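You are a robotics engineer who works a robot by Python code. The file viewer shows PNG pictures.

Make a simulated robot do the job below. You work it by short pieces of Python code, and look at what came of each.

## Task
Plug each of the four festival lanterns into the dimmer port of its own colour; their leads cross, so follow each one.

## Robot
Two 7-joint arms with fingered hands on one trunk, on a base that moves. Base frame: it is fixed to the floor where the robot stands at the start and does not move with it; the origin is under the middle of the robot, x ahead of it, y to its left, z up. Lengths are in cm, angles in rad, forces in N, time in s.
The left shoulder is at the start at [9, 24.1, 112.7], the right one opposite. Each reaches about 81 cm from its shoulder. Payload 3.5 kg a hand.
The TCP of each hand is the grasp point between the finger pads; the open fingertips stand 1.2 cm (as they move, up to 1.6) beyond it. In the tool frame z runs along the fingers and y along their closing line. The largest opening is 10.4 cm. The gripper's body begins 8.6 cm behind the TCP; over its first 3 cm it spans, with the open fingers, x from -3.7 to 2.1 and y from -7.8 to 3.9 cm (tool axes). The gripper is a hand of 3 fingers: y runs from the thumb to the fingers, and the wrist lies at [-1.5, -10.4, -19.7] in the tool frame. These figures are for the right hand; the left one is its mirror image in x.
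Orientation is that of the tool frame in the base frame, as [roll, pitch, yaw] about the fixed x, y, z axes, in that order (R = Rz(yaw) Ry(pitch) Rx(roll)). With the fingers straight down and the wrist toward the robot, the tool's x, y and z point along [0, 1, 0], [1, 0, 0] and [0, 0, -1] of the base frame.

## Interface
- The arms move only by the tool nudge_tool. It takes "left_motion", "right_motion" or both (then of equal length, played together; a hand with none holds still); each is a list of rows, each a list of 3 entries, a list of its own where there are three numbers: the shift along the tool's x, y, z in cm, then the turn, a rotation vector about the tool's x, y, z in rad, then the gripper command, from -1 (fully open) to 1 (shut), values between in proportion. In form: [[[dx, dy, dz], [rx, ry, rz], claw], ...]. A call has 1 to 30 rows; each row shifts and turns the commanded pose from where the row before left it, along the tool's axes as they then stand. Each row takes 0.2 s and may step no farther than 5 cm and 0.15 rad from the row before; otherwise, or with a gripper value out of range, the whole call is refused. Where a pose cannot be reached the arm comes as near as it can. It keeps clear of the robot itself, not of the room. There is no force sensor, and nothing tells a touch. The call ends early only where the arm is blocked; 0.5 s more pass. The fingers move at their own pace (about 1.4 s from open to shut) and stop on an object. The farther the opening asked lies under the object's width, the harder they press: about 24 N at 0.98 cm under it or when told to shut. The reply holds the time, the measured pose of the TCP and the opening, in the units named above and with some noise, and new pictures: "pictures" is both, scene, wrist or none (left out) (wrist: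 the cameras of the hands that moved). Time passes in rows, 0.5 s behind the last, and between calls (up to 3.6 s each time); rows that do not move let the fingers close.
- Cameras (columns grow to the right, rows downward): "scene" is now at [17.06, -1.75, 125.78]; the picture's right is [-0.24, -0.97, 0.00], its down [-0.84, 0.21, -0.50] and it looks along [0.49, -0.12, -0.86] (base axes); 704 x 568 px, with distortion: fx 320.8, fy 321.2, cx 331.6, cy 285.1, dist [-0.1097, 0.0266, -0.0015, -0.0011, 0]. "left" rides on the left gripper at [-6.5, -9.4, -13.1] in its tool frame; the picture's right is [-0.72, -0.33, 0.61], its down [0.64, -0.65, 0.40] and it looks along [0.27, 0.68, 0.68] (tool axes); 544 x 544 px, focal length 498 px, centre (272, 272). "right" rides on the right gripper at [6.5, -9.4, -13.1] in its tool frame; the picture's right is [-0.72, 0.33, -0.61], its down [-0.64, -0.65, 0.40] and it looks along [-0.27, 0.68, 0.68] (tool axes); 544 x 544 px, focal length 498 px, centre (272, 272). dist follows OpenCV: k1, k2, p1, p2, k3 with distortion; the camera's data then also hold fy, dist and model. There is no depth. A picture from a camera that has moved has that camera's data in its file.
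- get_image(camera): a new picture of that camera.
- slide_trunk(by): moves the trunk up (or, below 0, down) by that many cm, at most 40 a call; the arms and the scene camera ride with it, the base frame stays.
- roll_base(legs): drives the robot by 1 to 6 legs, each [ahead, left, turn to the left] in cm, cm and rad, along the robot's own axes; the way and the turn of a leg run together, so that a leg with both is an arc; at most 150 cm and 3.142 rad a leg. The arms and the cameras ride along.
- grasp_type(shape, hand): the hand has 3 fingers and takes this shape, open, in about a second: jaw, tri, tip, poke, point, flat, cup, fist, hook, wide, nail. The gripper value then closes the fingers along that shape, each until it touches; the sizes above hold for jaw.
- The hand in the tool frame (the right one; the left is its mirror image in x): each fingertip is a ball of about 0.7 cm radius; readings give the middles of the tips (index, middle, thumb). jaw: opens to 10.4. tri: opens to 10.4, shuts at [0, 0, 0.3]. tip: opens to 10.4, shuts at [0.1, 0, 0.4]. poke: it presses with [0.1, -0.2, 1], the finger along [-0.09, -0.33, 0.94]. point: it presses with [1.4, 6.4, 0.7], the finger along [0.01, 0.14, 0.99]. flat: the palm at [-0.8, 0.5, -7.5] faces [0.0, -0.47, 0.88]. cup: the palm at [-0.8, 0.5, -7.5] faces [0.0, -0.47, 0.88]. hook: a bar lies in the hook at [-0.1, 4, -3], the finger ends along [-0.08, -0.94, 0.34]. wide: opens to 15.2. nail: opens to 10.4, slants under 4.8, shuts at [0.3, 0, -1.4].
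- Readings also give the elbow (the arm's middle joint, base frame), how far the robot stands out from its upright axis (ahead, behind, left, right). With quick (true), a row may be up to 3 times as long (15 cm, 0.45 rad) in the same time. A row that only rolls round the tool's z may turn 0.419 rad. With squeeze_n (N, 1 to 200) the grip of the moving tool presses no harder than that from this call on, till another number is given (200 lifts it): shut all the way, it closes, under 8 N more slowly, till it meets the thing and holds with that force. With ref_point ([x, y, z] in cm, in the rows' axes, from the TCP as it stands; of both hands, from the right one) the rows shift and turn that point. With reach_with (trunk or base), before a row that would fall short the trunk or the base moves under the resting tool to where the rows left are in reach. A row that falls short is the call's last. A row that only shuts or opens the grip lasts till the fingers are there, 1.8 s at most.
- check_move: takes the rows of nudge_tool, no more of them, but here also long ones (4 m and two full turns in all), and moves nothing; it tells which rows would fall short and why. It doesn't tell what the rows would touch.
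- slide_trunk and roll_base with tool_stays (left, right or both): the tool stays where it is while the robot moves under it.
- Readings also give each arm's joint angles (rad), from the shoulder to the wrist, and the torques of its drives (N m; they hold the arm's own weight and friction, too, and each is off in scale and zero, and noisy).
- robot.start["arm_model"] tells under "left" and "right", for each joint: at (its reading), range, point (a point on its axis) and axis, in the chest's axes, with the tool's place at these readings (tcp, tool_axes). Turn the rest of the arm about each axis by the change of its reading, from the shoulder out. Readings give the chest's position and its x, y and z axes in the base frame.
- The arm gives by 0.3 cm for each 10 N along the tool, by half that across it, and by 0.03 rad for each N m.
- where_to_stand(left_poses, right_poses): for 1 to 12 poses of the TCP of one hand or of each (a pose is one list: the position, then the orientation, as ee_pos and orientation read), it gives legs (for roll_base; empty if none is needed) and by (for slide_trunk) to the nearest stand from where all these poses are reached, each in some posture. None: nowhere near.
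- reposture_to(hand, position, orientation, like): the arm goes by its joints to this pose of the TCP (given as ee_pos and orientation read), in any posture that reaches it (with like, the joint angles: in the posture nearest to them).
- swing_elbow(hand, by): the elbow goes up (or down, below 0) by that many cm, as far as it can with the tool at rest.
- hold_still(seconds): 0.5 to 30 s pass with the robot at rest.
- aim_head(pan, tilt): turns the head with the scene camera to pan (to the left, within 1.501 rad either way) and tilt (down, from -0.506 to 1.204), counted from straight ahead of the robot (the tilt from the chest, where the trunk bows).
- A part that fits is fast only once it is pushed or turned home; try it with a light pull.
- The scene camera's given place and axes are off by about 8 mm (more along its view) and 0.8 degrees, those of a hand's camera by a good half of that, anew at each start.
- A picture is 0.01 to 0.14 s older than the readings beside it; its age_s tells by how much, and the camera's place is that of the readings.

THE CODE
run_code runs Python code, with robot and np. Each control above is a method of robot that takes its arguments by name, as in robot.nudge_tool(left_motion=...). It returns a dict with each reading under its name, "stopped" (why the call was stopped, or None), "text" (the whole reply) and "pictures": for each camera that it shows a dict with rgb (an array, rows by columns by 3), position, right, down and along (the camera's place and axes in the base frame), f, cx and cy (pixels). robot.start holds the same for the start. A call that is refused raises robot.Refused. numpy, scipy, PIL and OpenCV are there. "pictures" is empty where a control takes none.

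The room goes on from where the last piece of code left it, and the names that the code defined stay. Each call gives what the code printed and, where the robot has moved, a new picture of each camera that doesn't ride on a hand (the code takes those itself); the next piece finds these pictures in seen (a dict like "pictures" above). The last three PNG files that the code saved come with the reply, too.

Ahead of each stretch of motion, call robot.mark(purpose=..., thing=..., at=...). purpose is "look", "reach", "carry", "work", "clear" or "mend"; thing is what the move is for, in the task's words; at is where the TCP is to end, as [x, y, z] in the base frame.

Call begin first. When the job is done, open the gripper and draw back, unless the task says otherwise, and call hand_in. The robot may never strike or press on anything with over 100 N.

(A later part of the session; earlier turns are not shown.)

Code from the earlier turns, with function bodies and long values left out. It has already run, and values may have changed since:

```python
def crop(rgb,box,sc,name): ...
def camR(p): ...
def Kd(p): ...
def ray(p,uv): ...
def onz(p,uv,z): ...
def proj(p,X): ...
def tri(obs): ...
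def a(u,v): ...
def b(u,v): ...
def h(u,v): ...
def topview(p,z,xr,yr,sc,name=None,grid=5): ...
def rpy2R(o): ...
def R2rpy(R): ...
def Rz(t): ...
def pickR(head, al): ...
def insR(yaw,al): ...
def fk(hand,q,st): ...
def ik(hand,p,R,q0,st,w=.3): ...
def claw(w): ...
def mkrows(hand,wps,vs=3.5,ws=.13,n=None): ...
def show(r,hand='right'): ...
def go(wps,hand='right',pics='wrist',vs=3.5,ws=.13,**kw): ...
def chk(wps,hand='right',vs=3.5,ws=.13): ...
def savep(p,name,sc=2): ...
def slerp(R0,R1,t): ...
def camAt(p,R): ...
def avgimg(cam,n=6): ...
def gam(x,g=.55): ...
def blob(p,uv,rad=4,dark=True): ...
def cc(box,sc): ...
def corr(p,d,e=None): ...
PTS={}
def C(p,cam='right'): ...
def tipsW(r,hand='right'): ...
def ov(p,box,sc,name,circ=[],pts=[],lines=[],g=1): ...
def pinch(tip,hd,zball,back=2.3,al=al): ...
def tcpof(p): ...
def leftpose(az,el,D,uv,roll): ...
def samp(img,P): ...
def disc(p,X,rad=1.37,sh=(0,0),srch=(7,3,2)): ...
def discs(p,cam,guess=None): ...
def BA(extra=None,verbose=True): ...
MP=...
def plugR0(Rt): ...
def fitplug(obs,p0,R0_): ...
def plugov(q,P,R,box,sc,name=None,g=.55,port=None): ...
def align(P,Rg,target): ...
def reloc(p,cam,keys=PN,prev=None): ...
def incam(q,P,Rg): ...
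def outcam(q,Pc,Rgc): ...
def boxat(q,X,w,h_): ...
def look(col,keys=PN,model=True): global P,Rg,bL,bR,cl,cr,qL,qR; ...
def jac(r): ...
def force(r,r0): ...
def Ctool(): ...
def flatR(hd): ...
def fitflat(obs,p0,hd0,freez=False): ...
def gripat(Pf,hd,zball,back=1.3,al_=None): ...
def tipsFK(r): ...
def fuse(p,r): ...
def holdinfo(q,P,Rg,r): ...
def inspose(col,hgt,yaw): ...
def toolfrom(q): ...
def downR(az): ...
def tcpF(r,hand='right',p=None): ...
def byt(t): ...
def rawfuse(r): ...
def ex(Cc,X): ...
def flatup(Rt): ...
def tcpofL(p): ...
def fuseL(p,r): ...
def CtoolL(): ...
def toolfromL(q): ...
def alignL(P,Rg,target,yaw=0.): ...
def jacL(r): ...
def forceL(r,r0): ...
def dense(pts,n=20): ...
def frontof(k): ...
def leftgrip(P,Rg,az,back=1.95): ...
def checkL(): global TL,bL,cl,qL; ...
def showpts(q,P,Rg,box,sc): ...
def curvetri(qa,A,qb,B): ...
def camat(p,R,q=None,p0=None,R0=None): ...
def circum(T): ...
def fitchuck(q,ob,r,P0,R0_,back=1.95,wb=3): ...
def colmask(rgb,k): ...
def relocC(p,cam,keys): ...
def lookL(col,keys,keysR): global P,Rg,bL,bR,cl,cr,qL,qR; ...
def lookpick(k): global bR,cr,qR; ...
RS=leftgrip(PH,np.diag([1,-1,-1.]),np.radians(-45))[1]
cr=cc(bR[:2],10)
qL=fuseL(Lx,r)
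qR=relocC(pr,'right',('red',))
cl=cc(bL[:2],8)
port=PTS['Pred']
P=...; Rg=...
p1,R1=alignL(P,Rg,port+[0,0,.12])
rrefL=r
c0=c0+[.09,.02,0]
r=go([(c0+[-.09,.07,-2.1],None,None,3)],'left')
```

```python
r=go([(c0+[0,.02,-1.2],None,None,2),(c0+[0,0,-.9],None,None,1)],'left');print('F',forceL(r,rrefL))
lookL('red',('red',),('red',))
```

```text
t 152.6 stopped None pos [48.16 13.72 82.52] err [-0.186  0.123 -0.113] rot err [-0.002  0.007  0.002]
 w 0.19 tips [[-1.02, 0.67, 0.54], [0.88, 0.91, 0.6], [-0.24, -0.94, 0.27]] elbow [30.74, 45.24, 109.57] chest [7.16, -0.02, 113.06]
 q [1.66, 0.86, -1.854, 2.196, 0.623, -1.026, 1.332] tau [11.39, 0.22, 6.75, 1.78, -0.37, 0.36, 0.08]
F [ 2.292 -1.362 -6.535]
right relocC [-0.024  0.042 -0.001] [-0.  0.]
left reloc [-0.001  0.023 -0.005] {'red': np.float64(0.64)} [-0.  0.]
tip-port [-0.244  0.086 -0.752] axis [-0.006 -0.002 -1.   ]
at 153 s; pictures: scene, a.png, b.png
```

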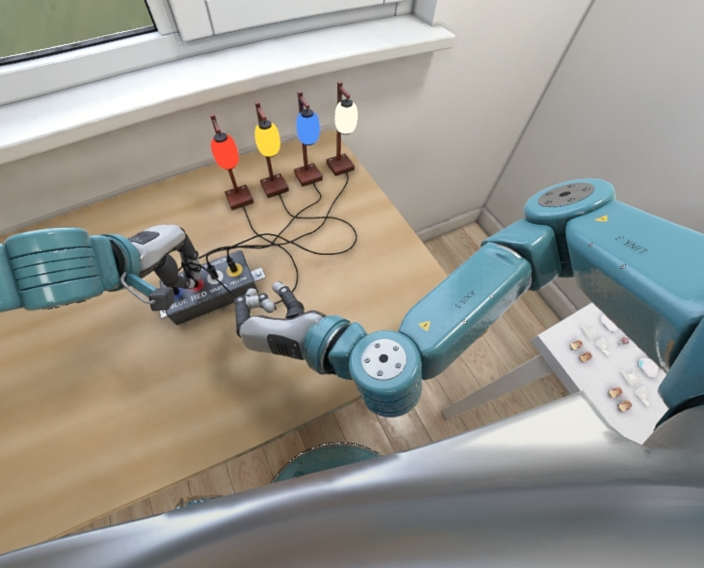

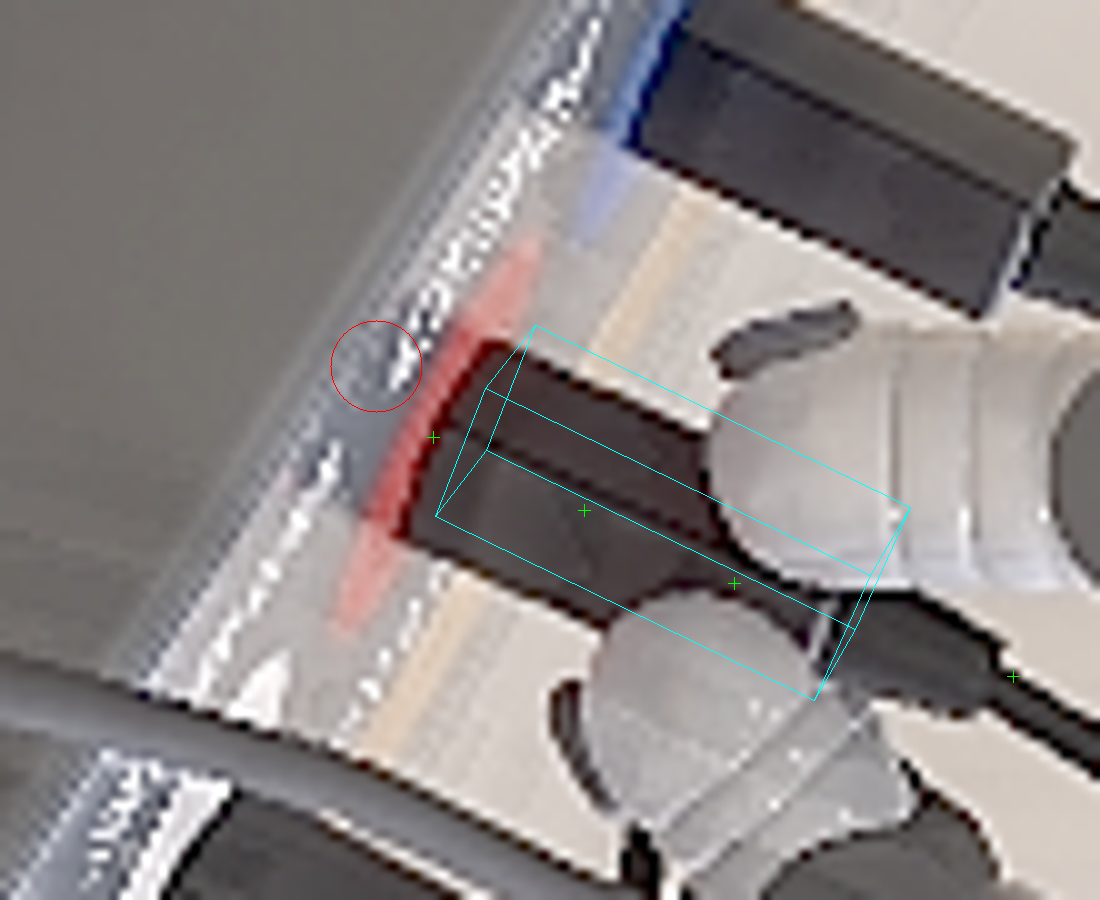

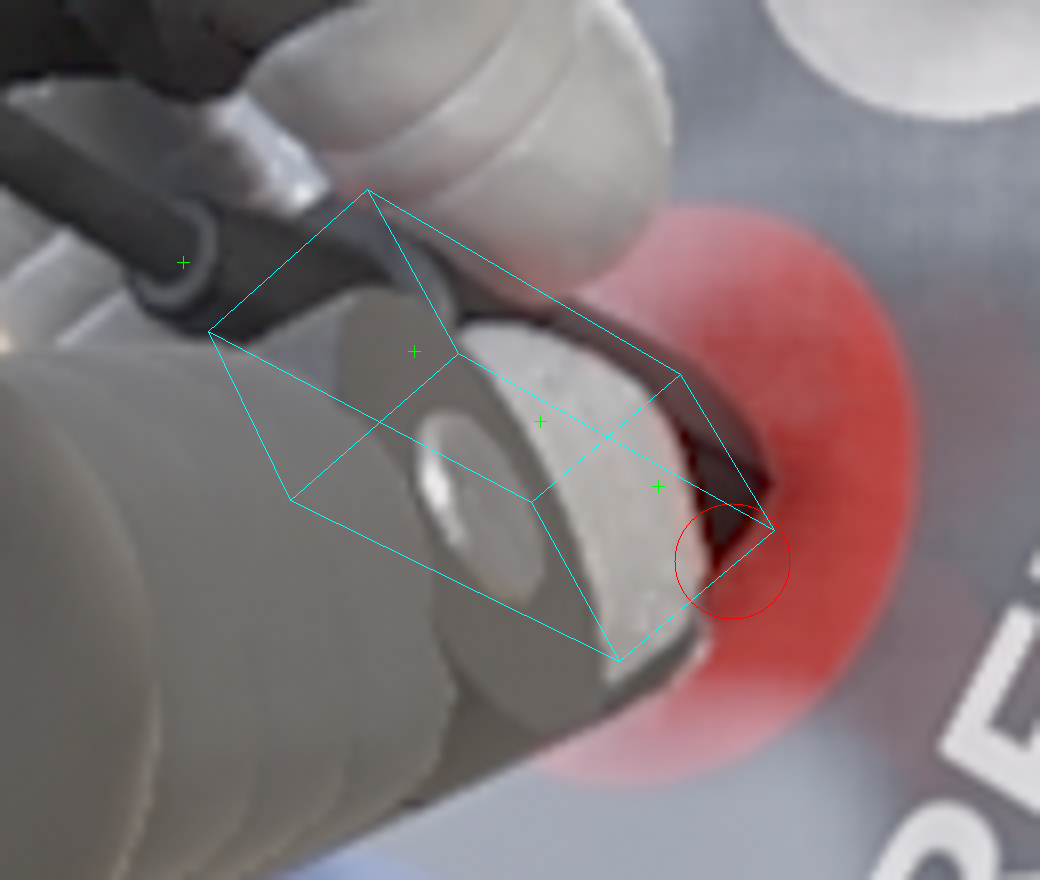

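```python
pE=np.array([40.,22,96])
wp=[(c0+[0,0,-1.2],None,None,1),(None,None,claw(1.8),1),(c0+[0,.1,2.2],None,None,2),(c0+[-1.2,1.5,6],RS if False else None,None,1),(pE,RS,-1.,5)]
rows,_=mkrows('left',wp);ck=robot.check_move(left_motion=rows);print(len(rows),ck['text'])
if 'every row is in reach' in ck['text']:
    robot.mark(purpose='clear',thing='red lantern plug',at=list(pE))
    r=go(wp,'left')
    pr=avgimg('right',6)[0];savep(pr,'right.png');crop(gam(pr['rgb'],.6),(125,180,305,390),5,'a.png');savep(avgimg('left',3)[0],'left.png')
```

```text
10 every row is in reach
left fingertips at the last pose, as now bent (base frame): [[39.8, 20.9, 95.7], [41.2, 22.0, 95.7], [39.2, 22.5, 96.0]]
t 155.7 stopped None pos [39.95 21.96 96.36] err [-0.05 -0.04  0.36] rot err [-0.004 -0.003  0.001]
 w 8.22 tips [[-0.9, 4.67, 0.43], [0.9, 4.72, 0.55], [-0.04, -4.67, 0.25]] elbow [17.17, 52.84, 114.66] chest [6.98, 0.0, 113.13]
 q [2.058, 1.382, -1.742, 2.431, 1.506, -0.983, 0.316] tau [5.29, -2.03, 4.67, -0.52, 0.14, 0.35, 0.12]
at 158 s; pictures: scene, right.png, a.png, left.png
```

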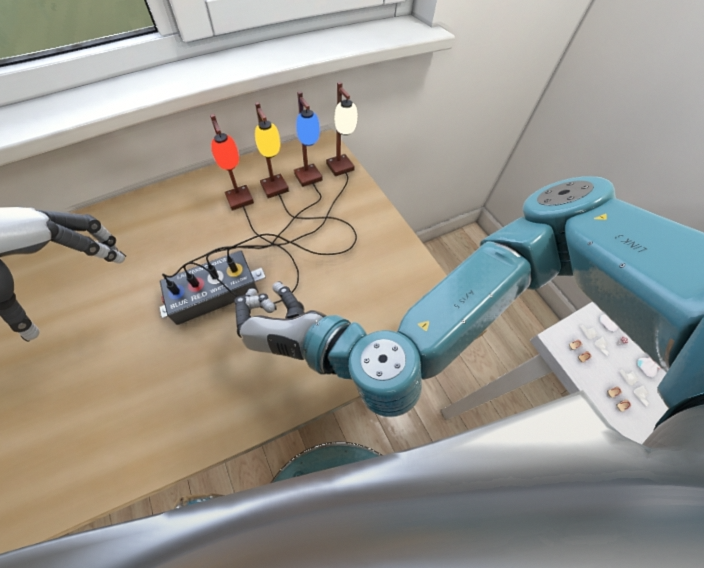

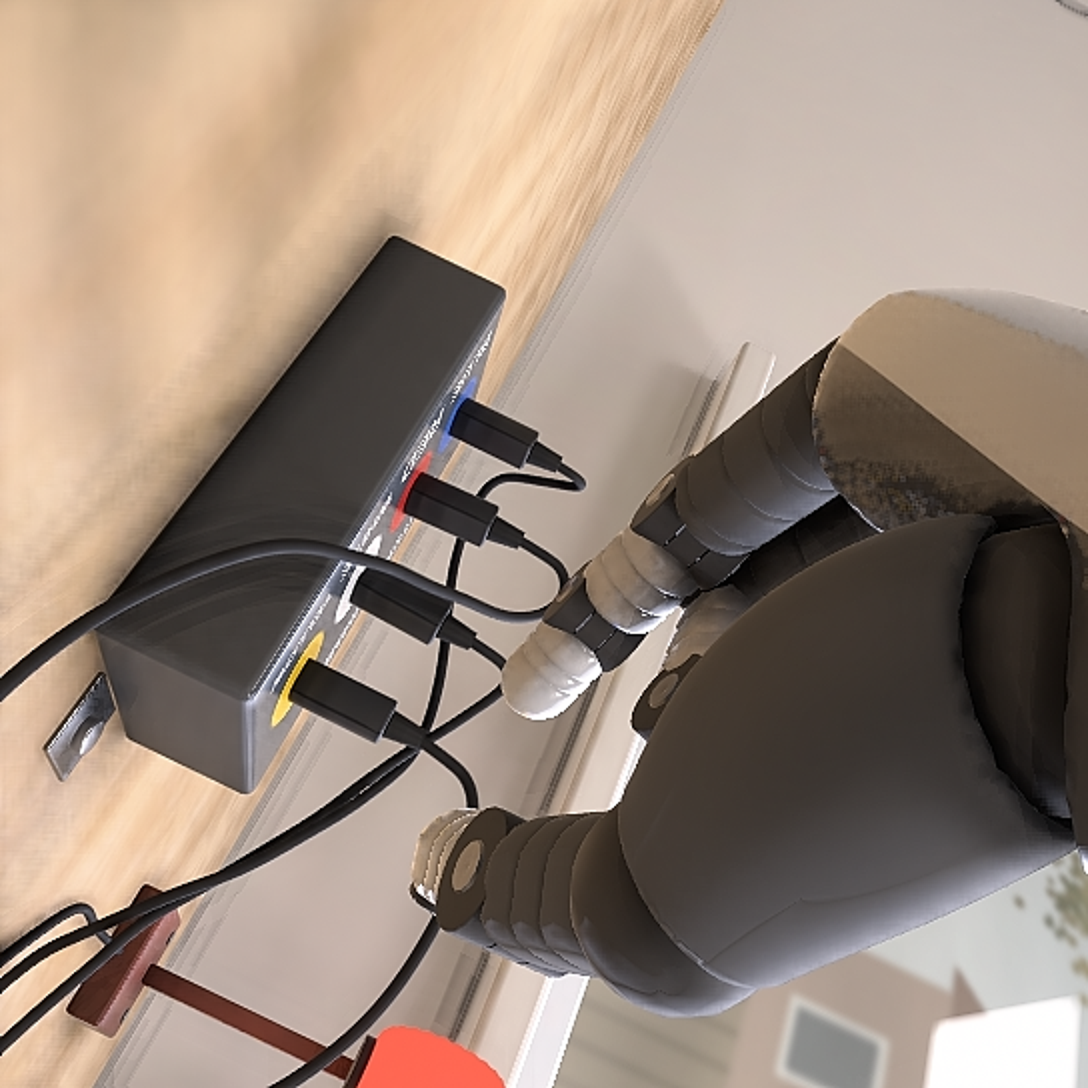

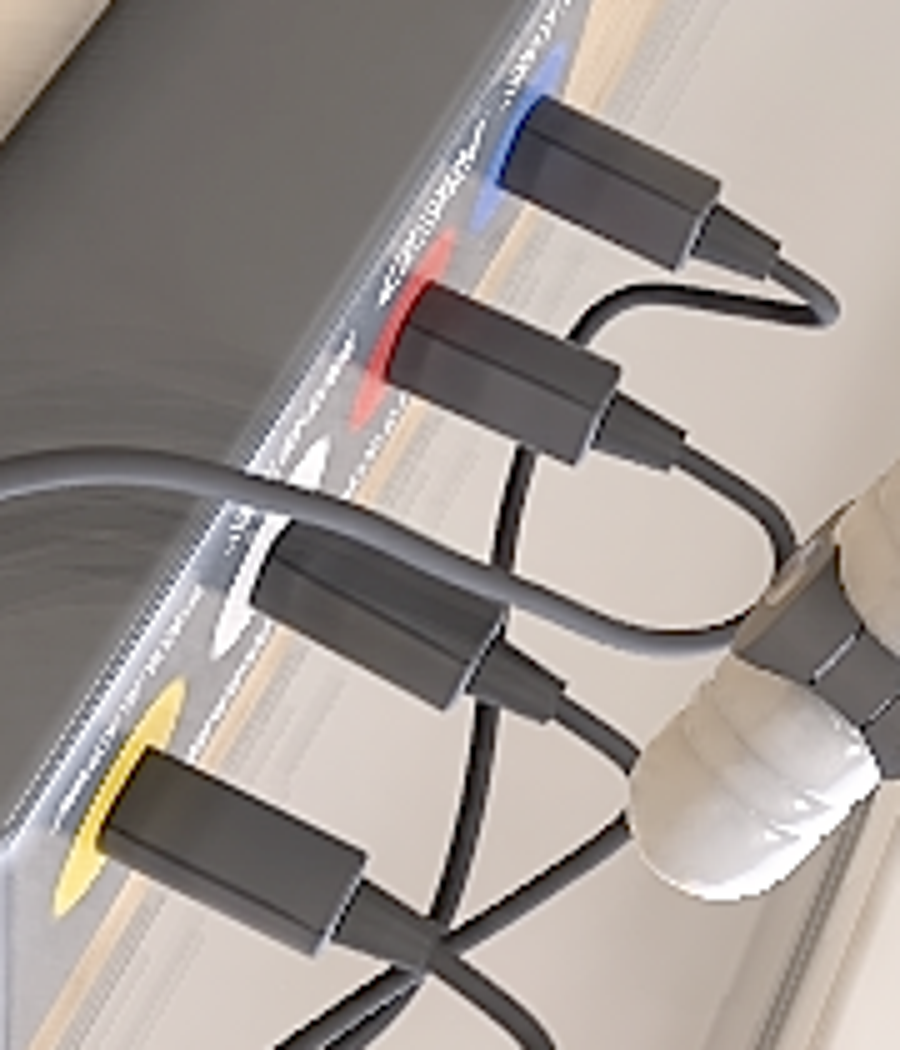

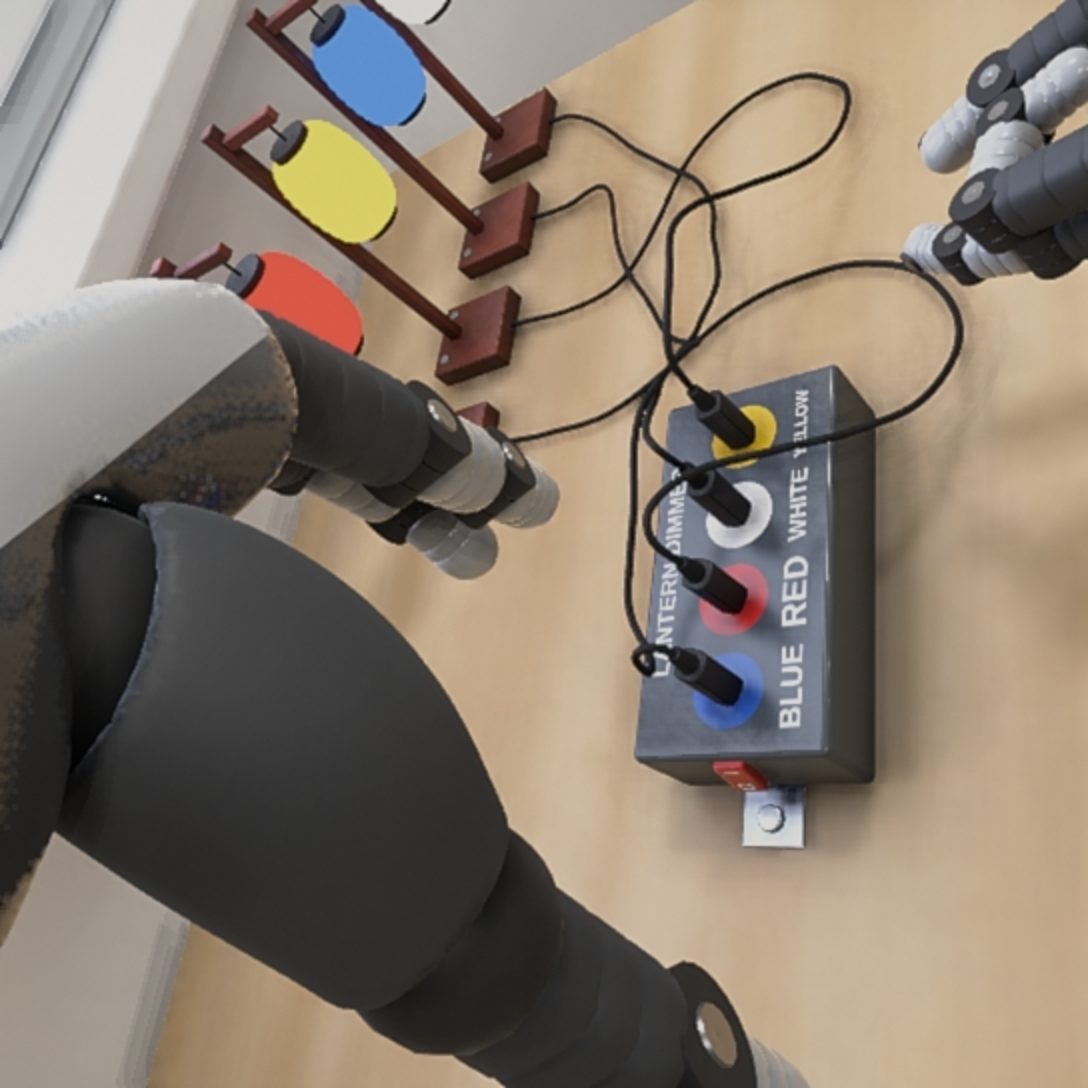

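```python
qRf=relocC(pr,'right',('red','yellow'));ca=cc((125,180),5)
for k,uv in {'blue':ca(775,262),'red':ca(677,452),'white':ca(555,703),'yellow':ca(432,950)}.items():
    zs=np.arange(2.5,4.5,.01);d=np.linalg.norm(proj(qRf,[PTS['P'+k]+[0,0,z] for z in zs])-uv,axis=1);print(k,'relief end over port',zs[d.argmin()].round(2),d.min().round(1))
pF=np.array([41.,-14,96]);RF=insR(np.radians(40),np.radians(30))
wp=[([41,-2,90],insR(np.radians(12),np.radians(24)),claw(4.)),(pF,RF,-1.)]
rows,_=mkrows('right',wp);ck=robot.check_move(right_motion=rows);print(len(rows),ck['text'])
if 'every row is in reach' in ck['text']:
    robot.mark(purpose='clear',thing='the dimmer and the lantern leads',at=list(pF))
    r=go(wp,'right')
    S=avgimg('scene',6)[0];crop(gam(S['rgb'],.9),(130,70,400,340),4,'s.png');savep(avgimg('left',3)[0],'left.png')
```

```text
right relocC [-0.016  0.052 -0.007] [-0.1 -0.   0.   0. ]
blue relief end over port 3.65 0.0
red relief end over port 3.62 1.9
white relief end over port 3.65 3.3
yellow relief end over port 3.65 0.5
6 right hand would fall short: row 2, 3, 4, 5, 6 (row 2: joint 4 at its end (1 is at the shoulder); short by 0.6 cm and 0.017 rad; another posture of the arm reaches the last pose; with reach_with the robot looks for a place from which the rows are in reach)
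right fingertips at the last pose, as now bent (base frame): [[40.0, -12.4, 95.6], [38.4, -16.7, 99.0], [42.3, -15.4, 95.7]]
at 160 s; pictures: scene
```

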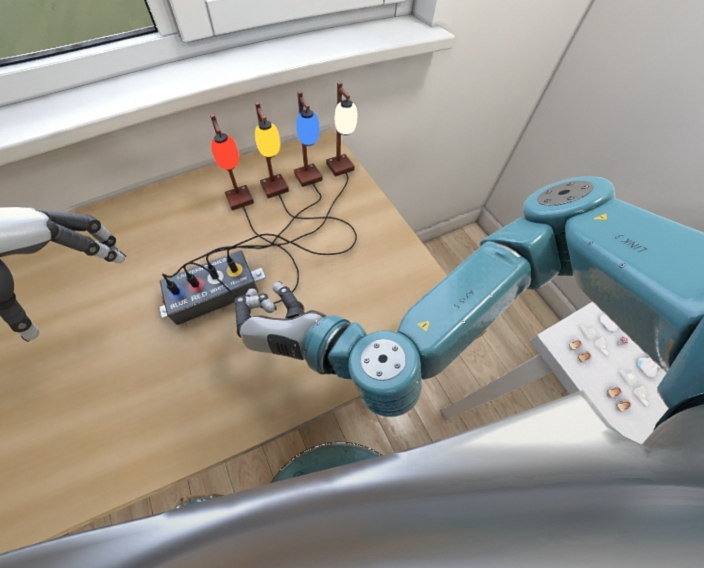

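```python
for pF,y1,y2,a2 in [((41,-13,94),25,52,30),((43,-13,95),25,50,30),((44,-13,95),28,55,25)]:
    wp=[([41.8,-1,89],insR(np.radians(y1),np.radians(23)),claw(4.)),(pF,insR(np.radians(y2),np.radians(a2)),-1.)]
    rows,_=mkrows('right',wp);ck=robot.check_move(right_motion=rows);print(len(rows),ck['text'])
    if 'every row is in reach' in ck['text']:
        robot.mark(purpose='clear',thing='the dimmer and the lantern leads',at=list(map(float,pF)))
        r=go(wp,'right')
        S=avgimg('scene',6)[0];crop(gam(S['rgb'],.9),(130,70,400,340),4,'s.png');savep(avgimg('left',3)[0],'left.png')
        break
```

```text
8 every row is in reach
right fingertips at the last pose, as now bent (base frame): [[39.6, -11.7, 93.7], [39.0, -16.2, 97.0], [42.6, -14.1, 93.7]]
t 163.9 stopped None pos [ 40.78 -13.01  93.77] err [-0.22 -0.01 -0.23] rot err [-0.002  0.002 -0.002]
 w 9.96 tips [[-0.04, 5.5, 0.32], [-0.95, -0.34, -4.72], [-0.01, -5.75, 0.2]] elbow [21.05, -51.68, 114.73] chest [7.15, -0.03, 112.83]
 q [2.093, 1.234, -2.218, 2.187, -0.356, 0.637, 0.318] tau [8.35, -2.18, 5.04, 0.77, 0.45, -0.01, 0.26]
at 165 s; pictures: scene, s.png, left.png
```

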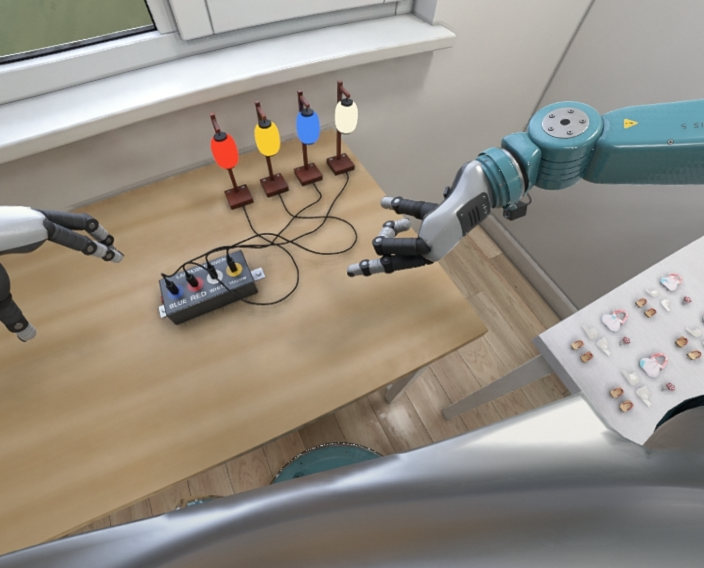

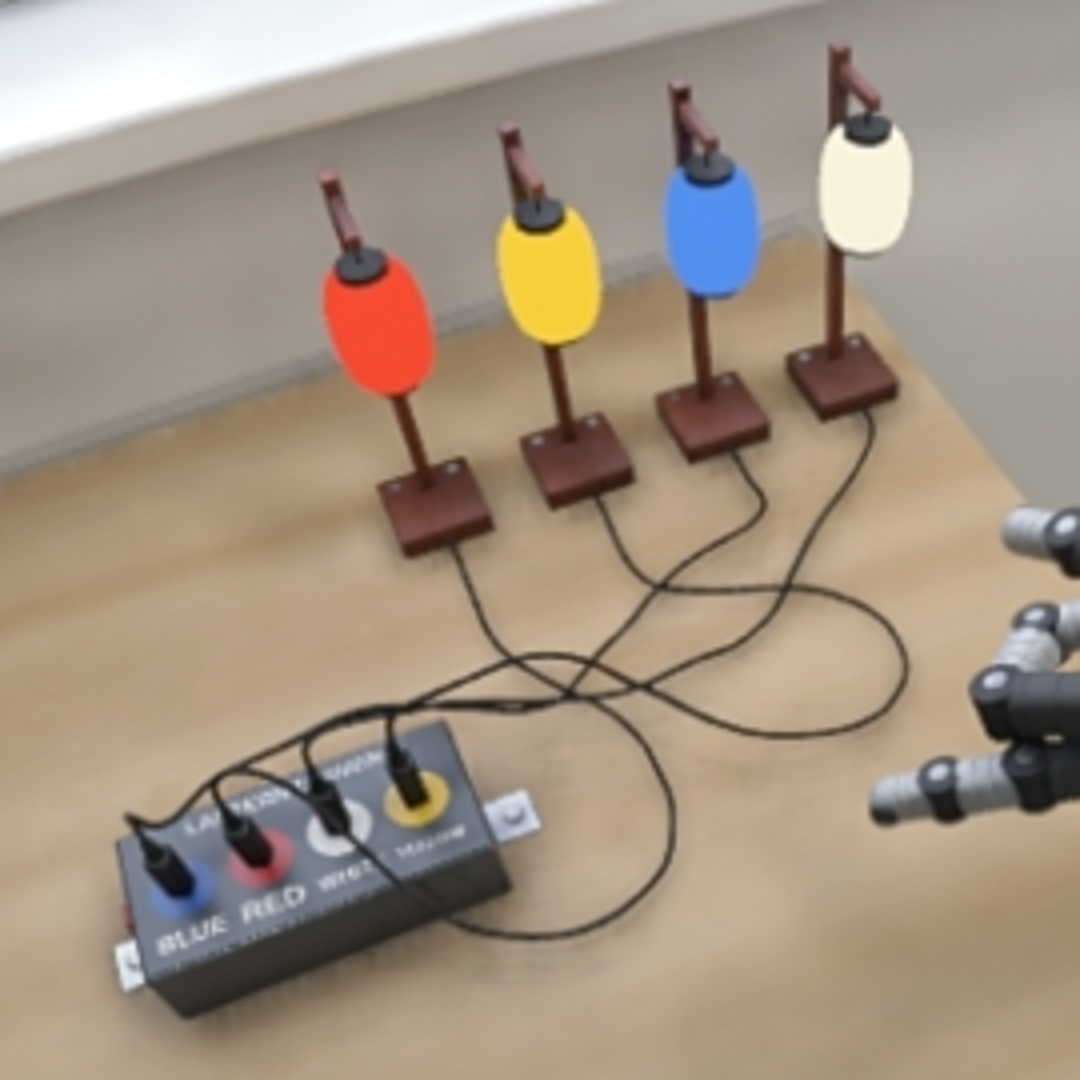

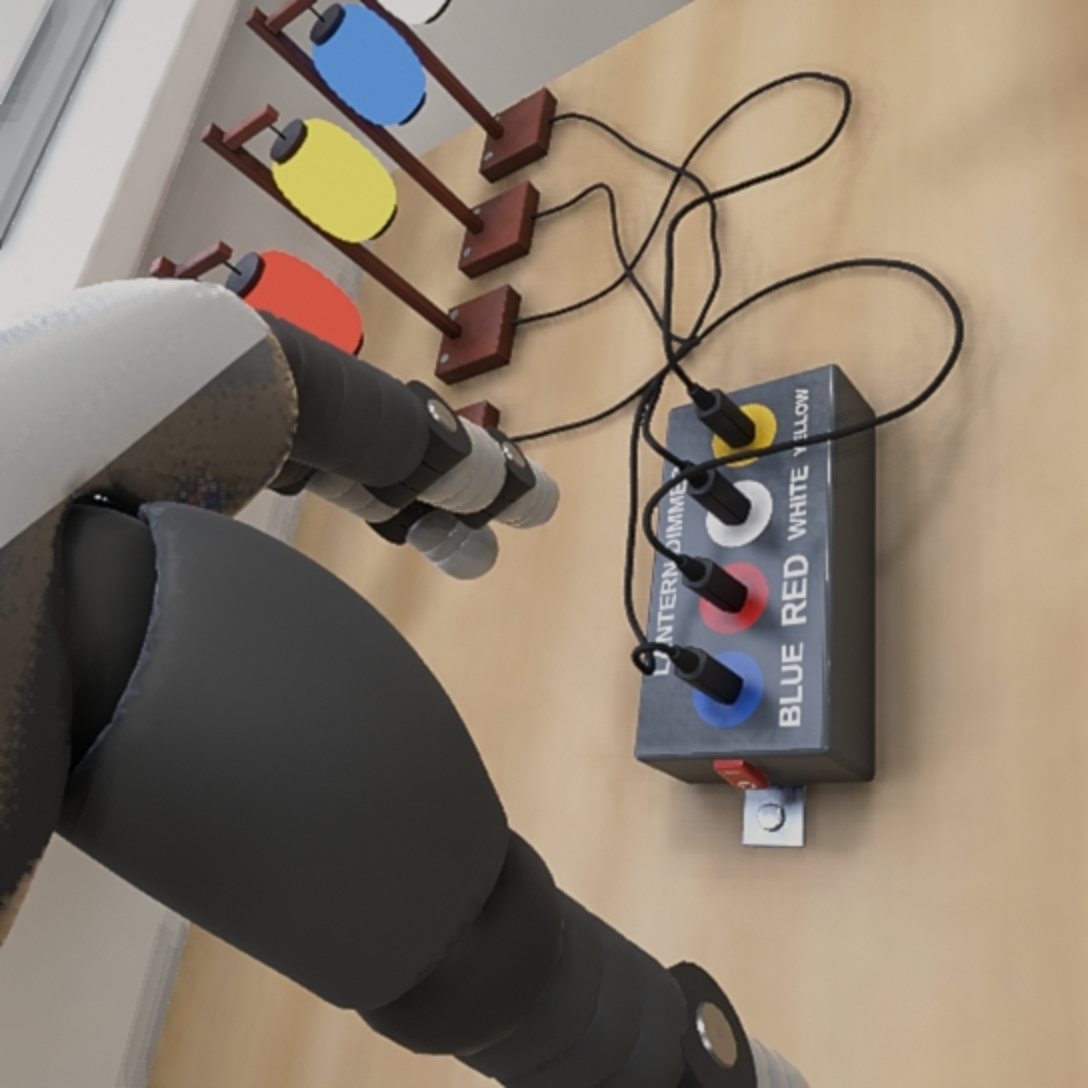

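Request:
hand_in()

```text
Handed in.
```

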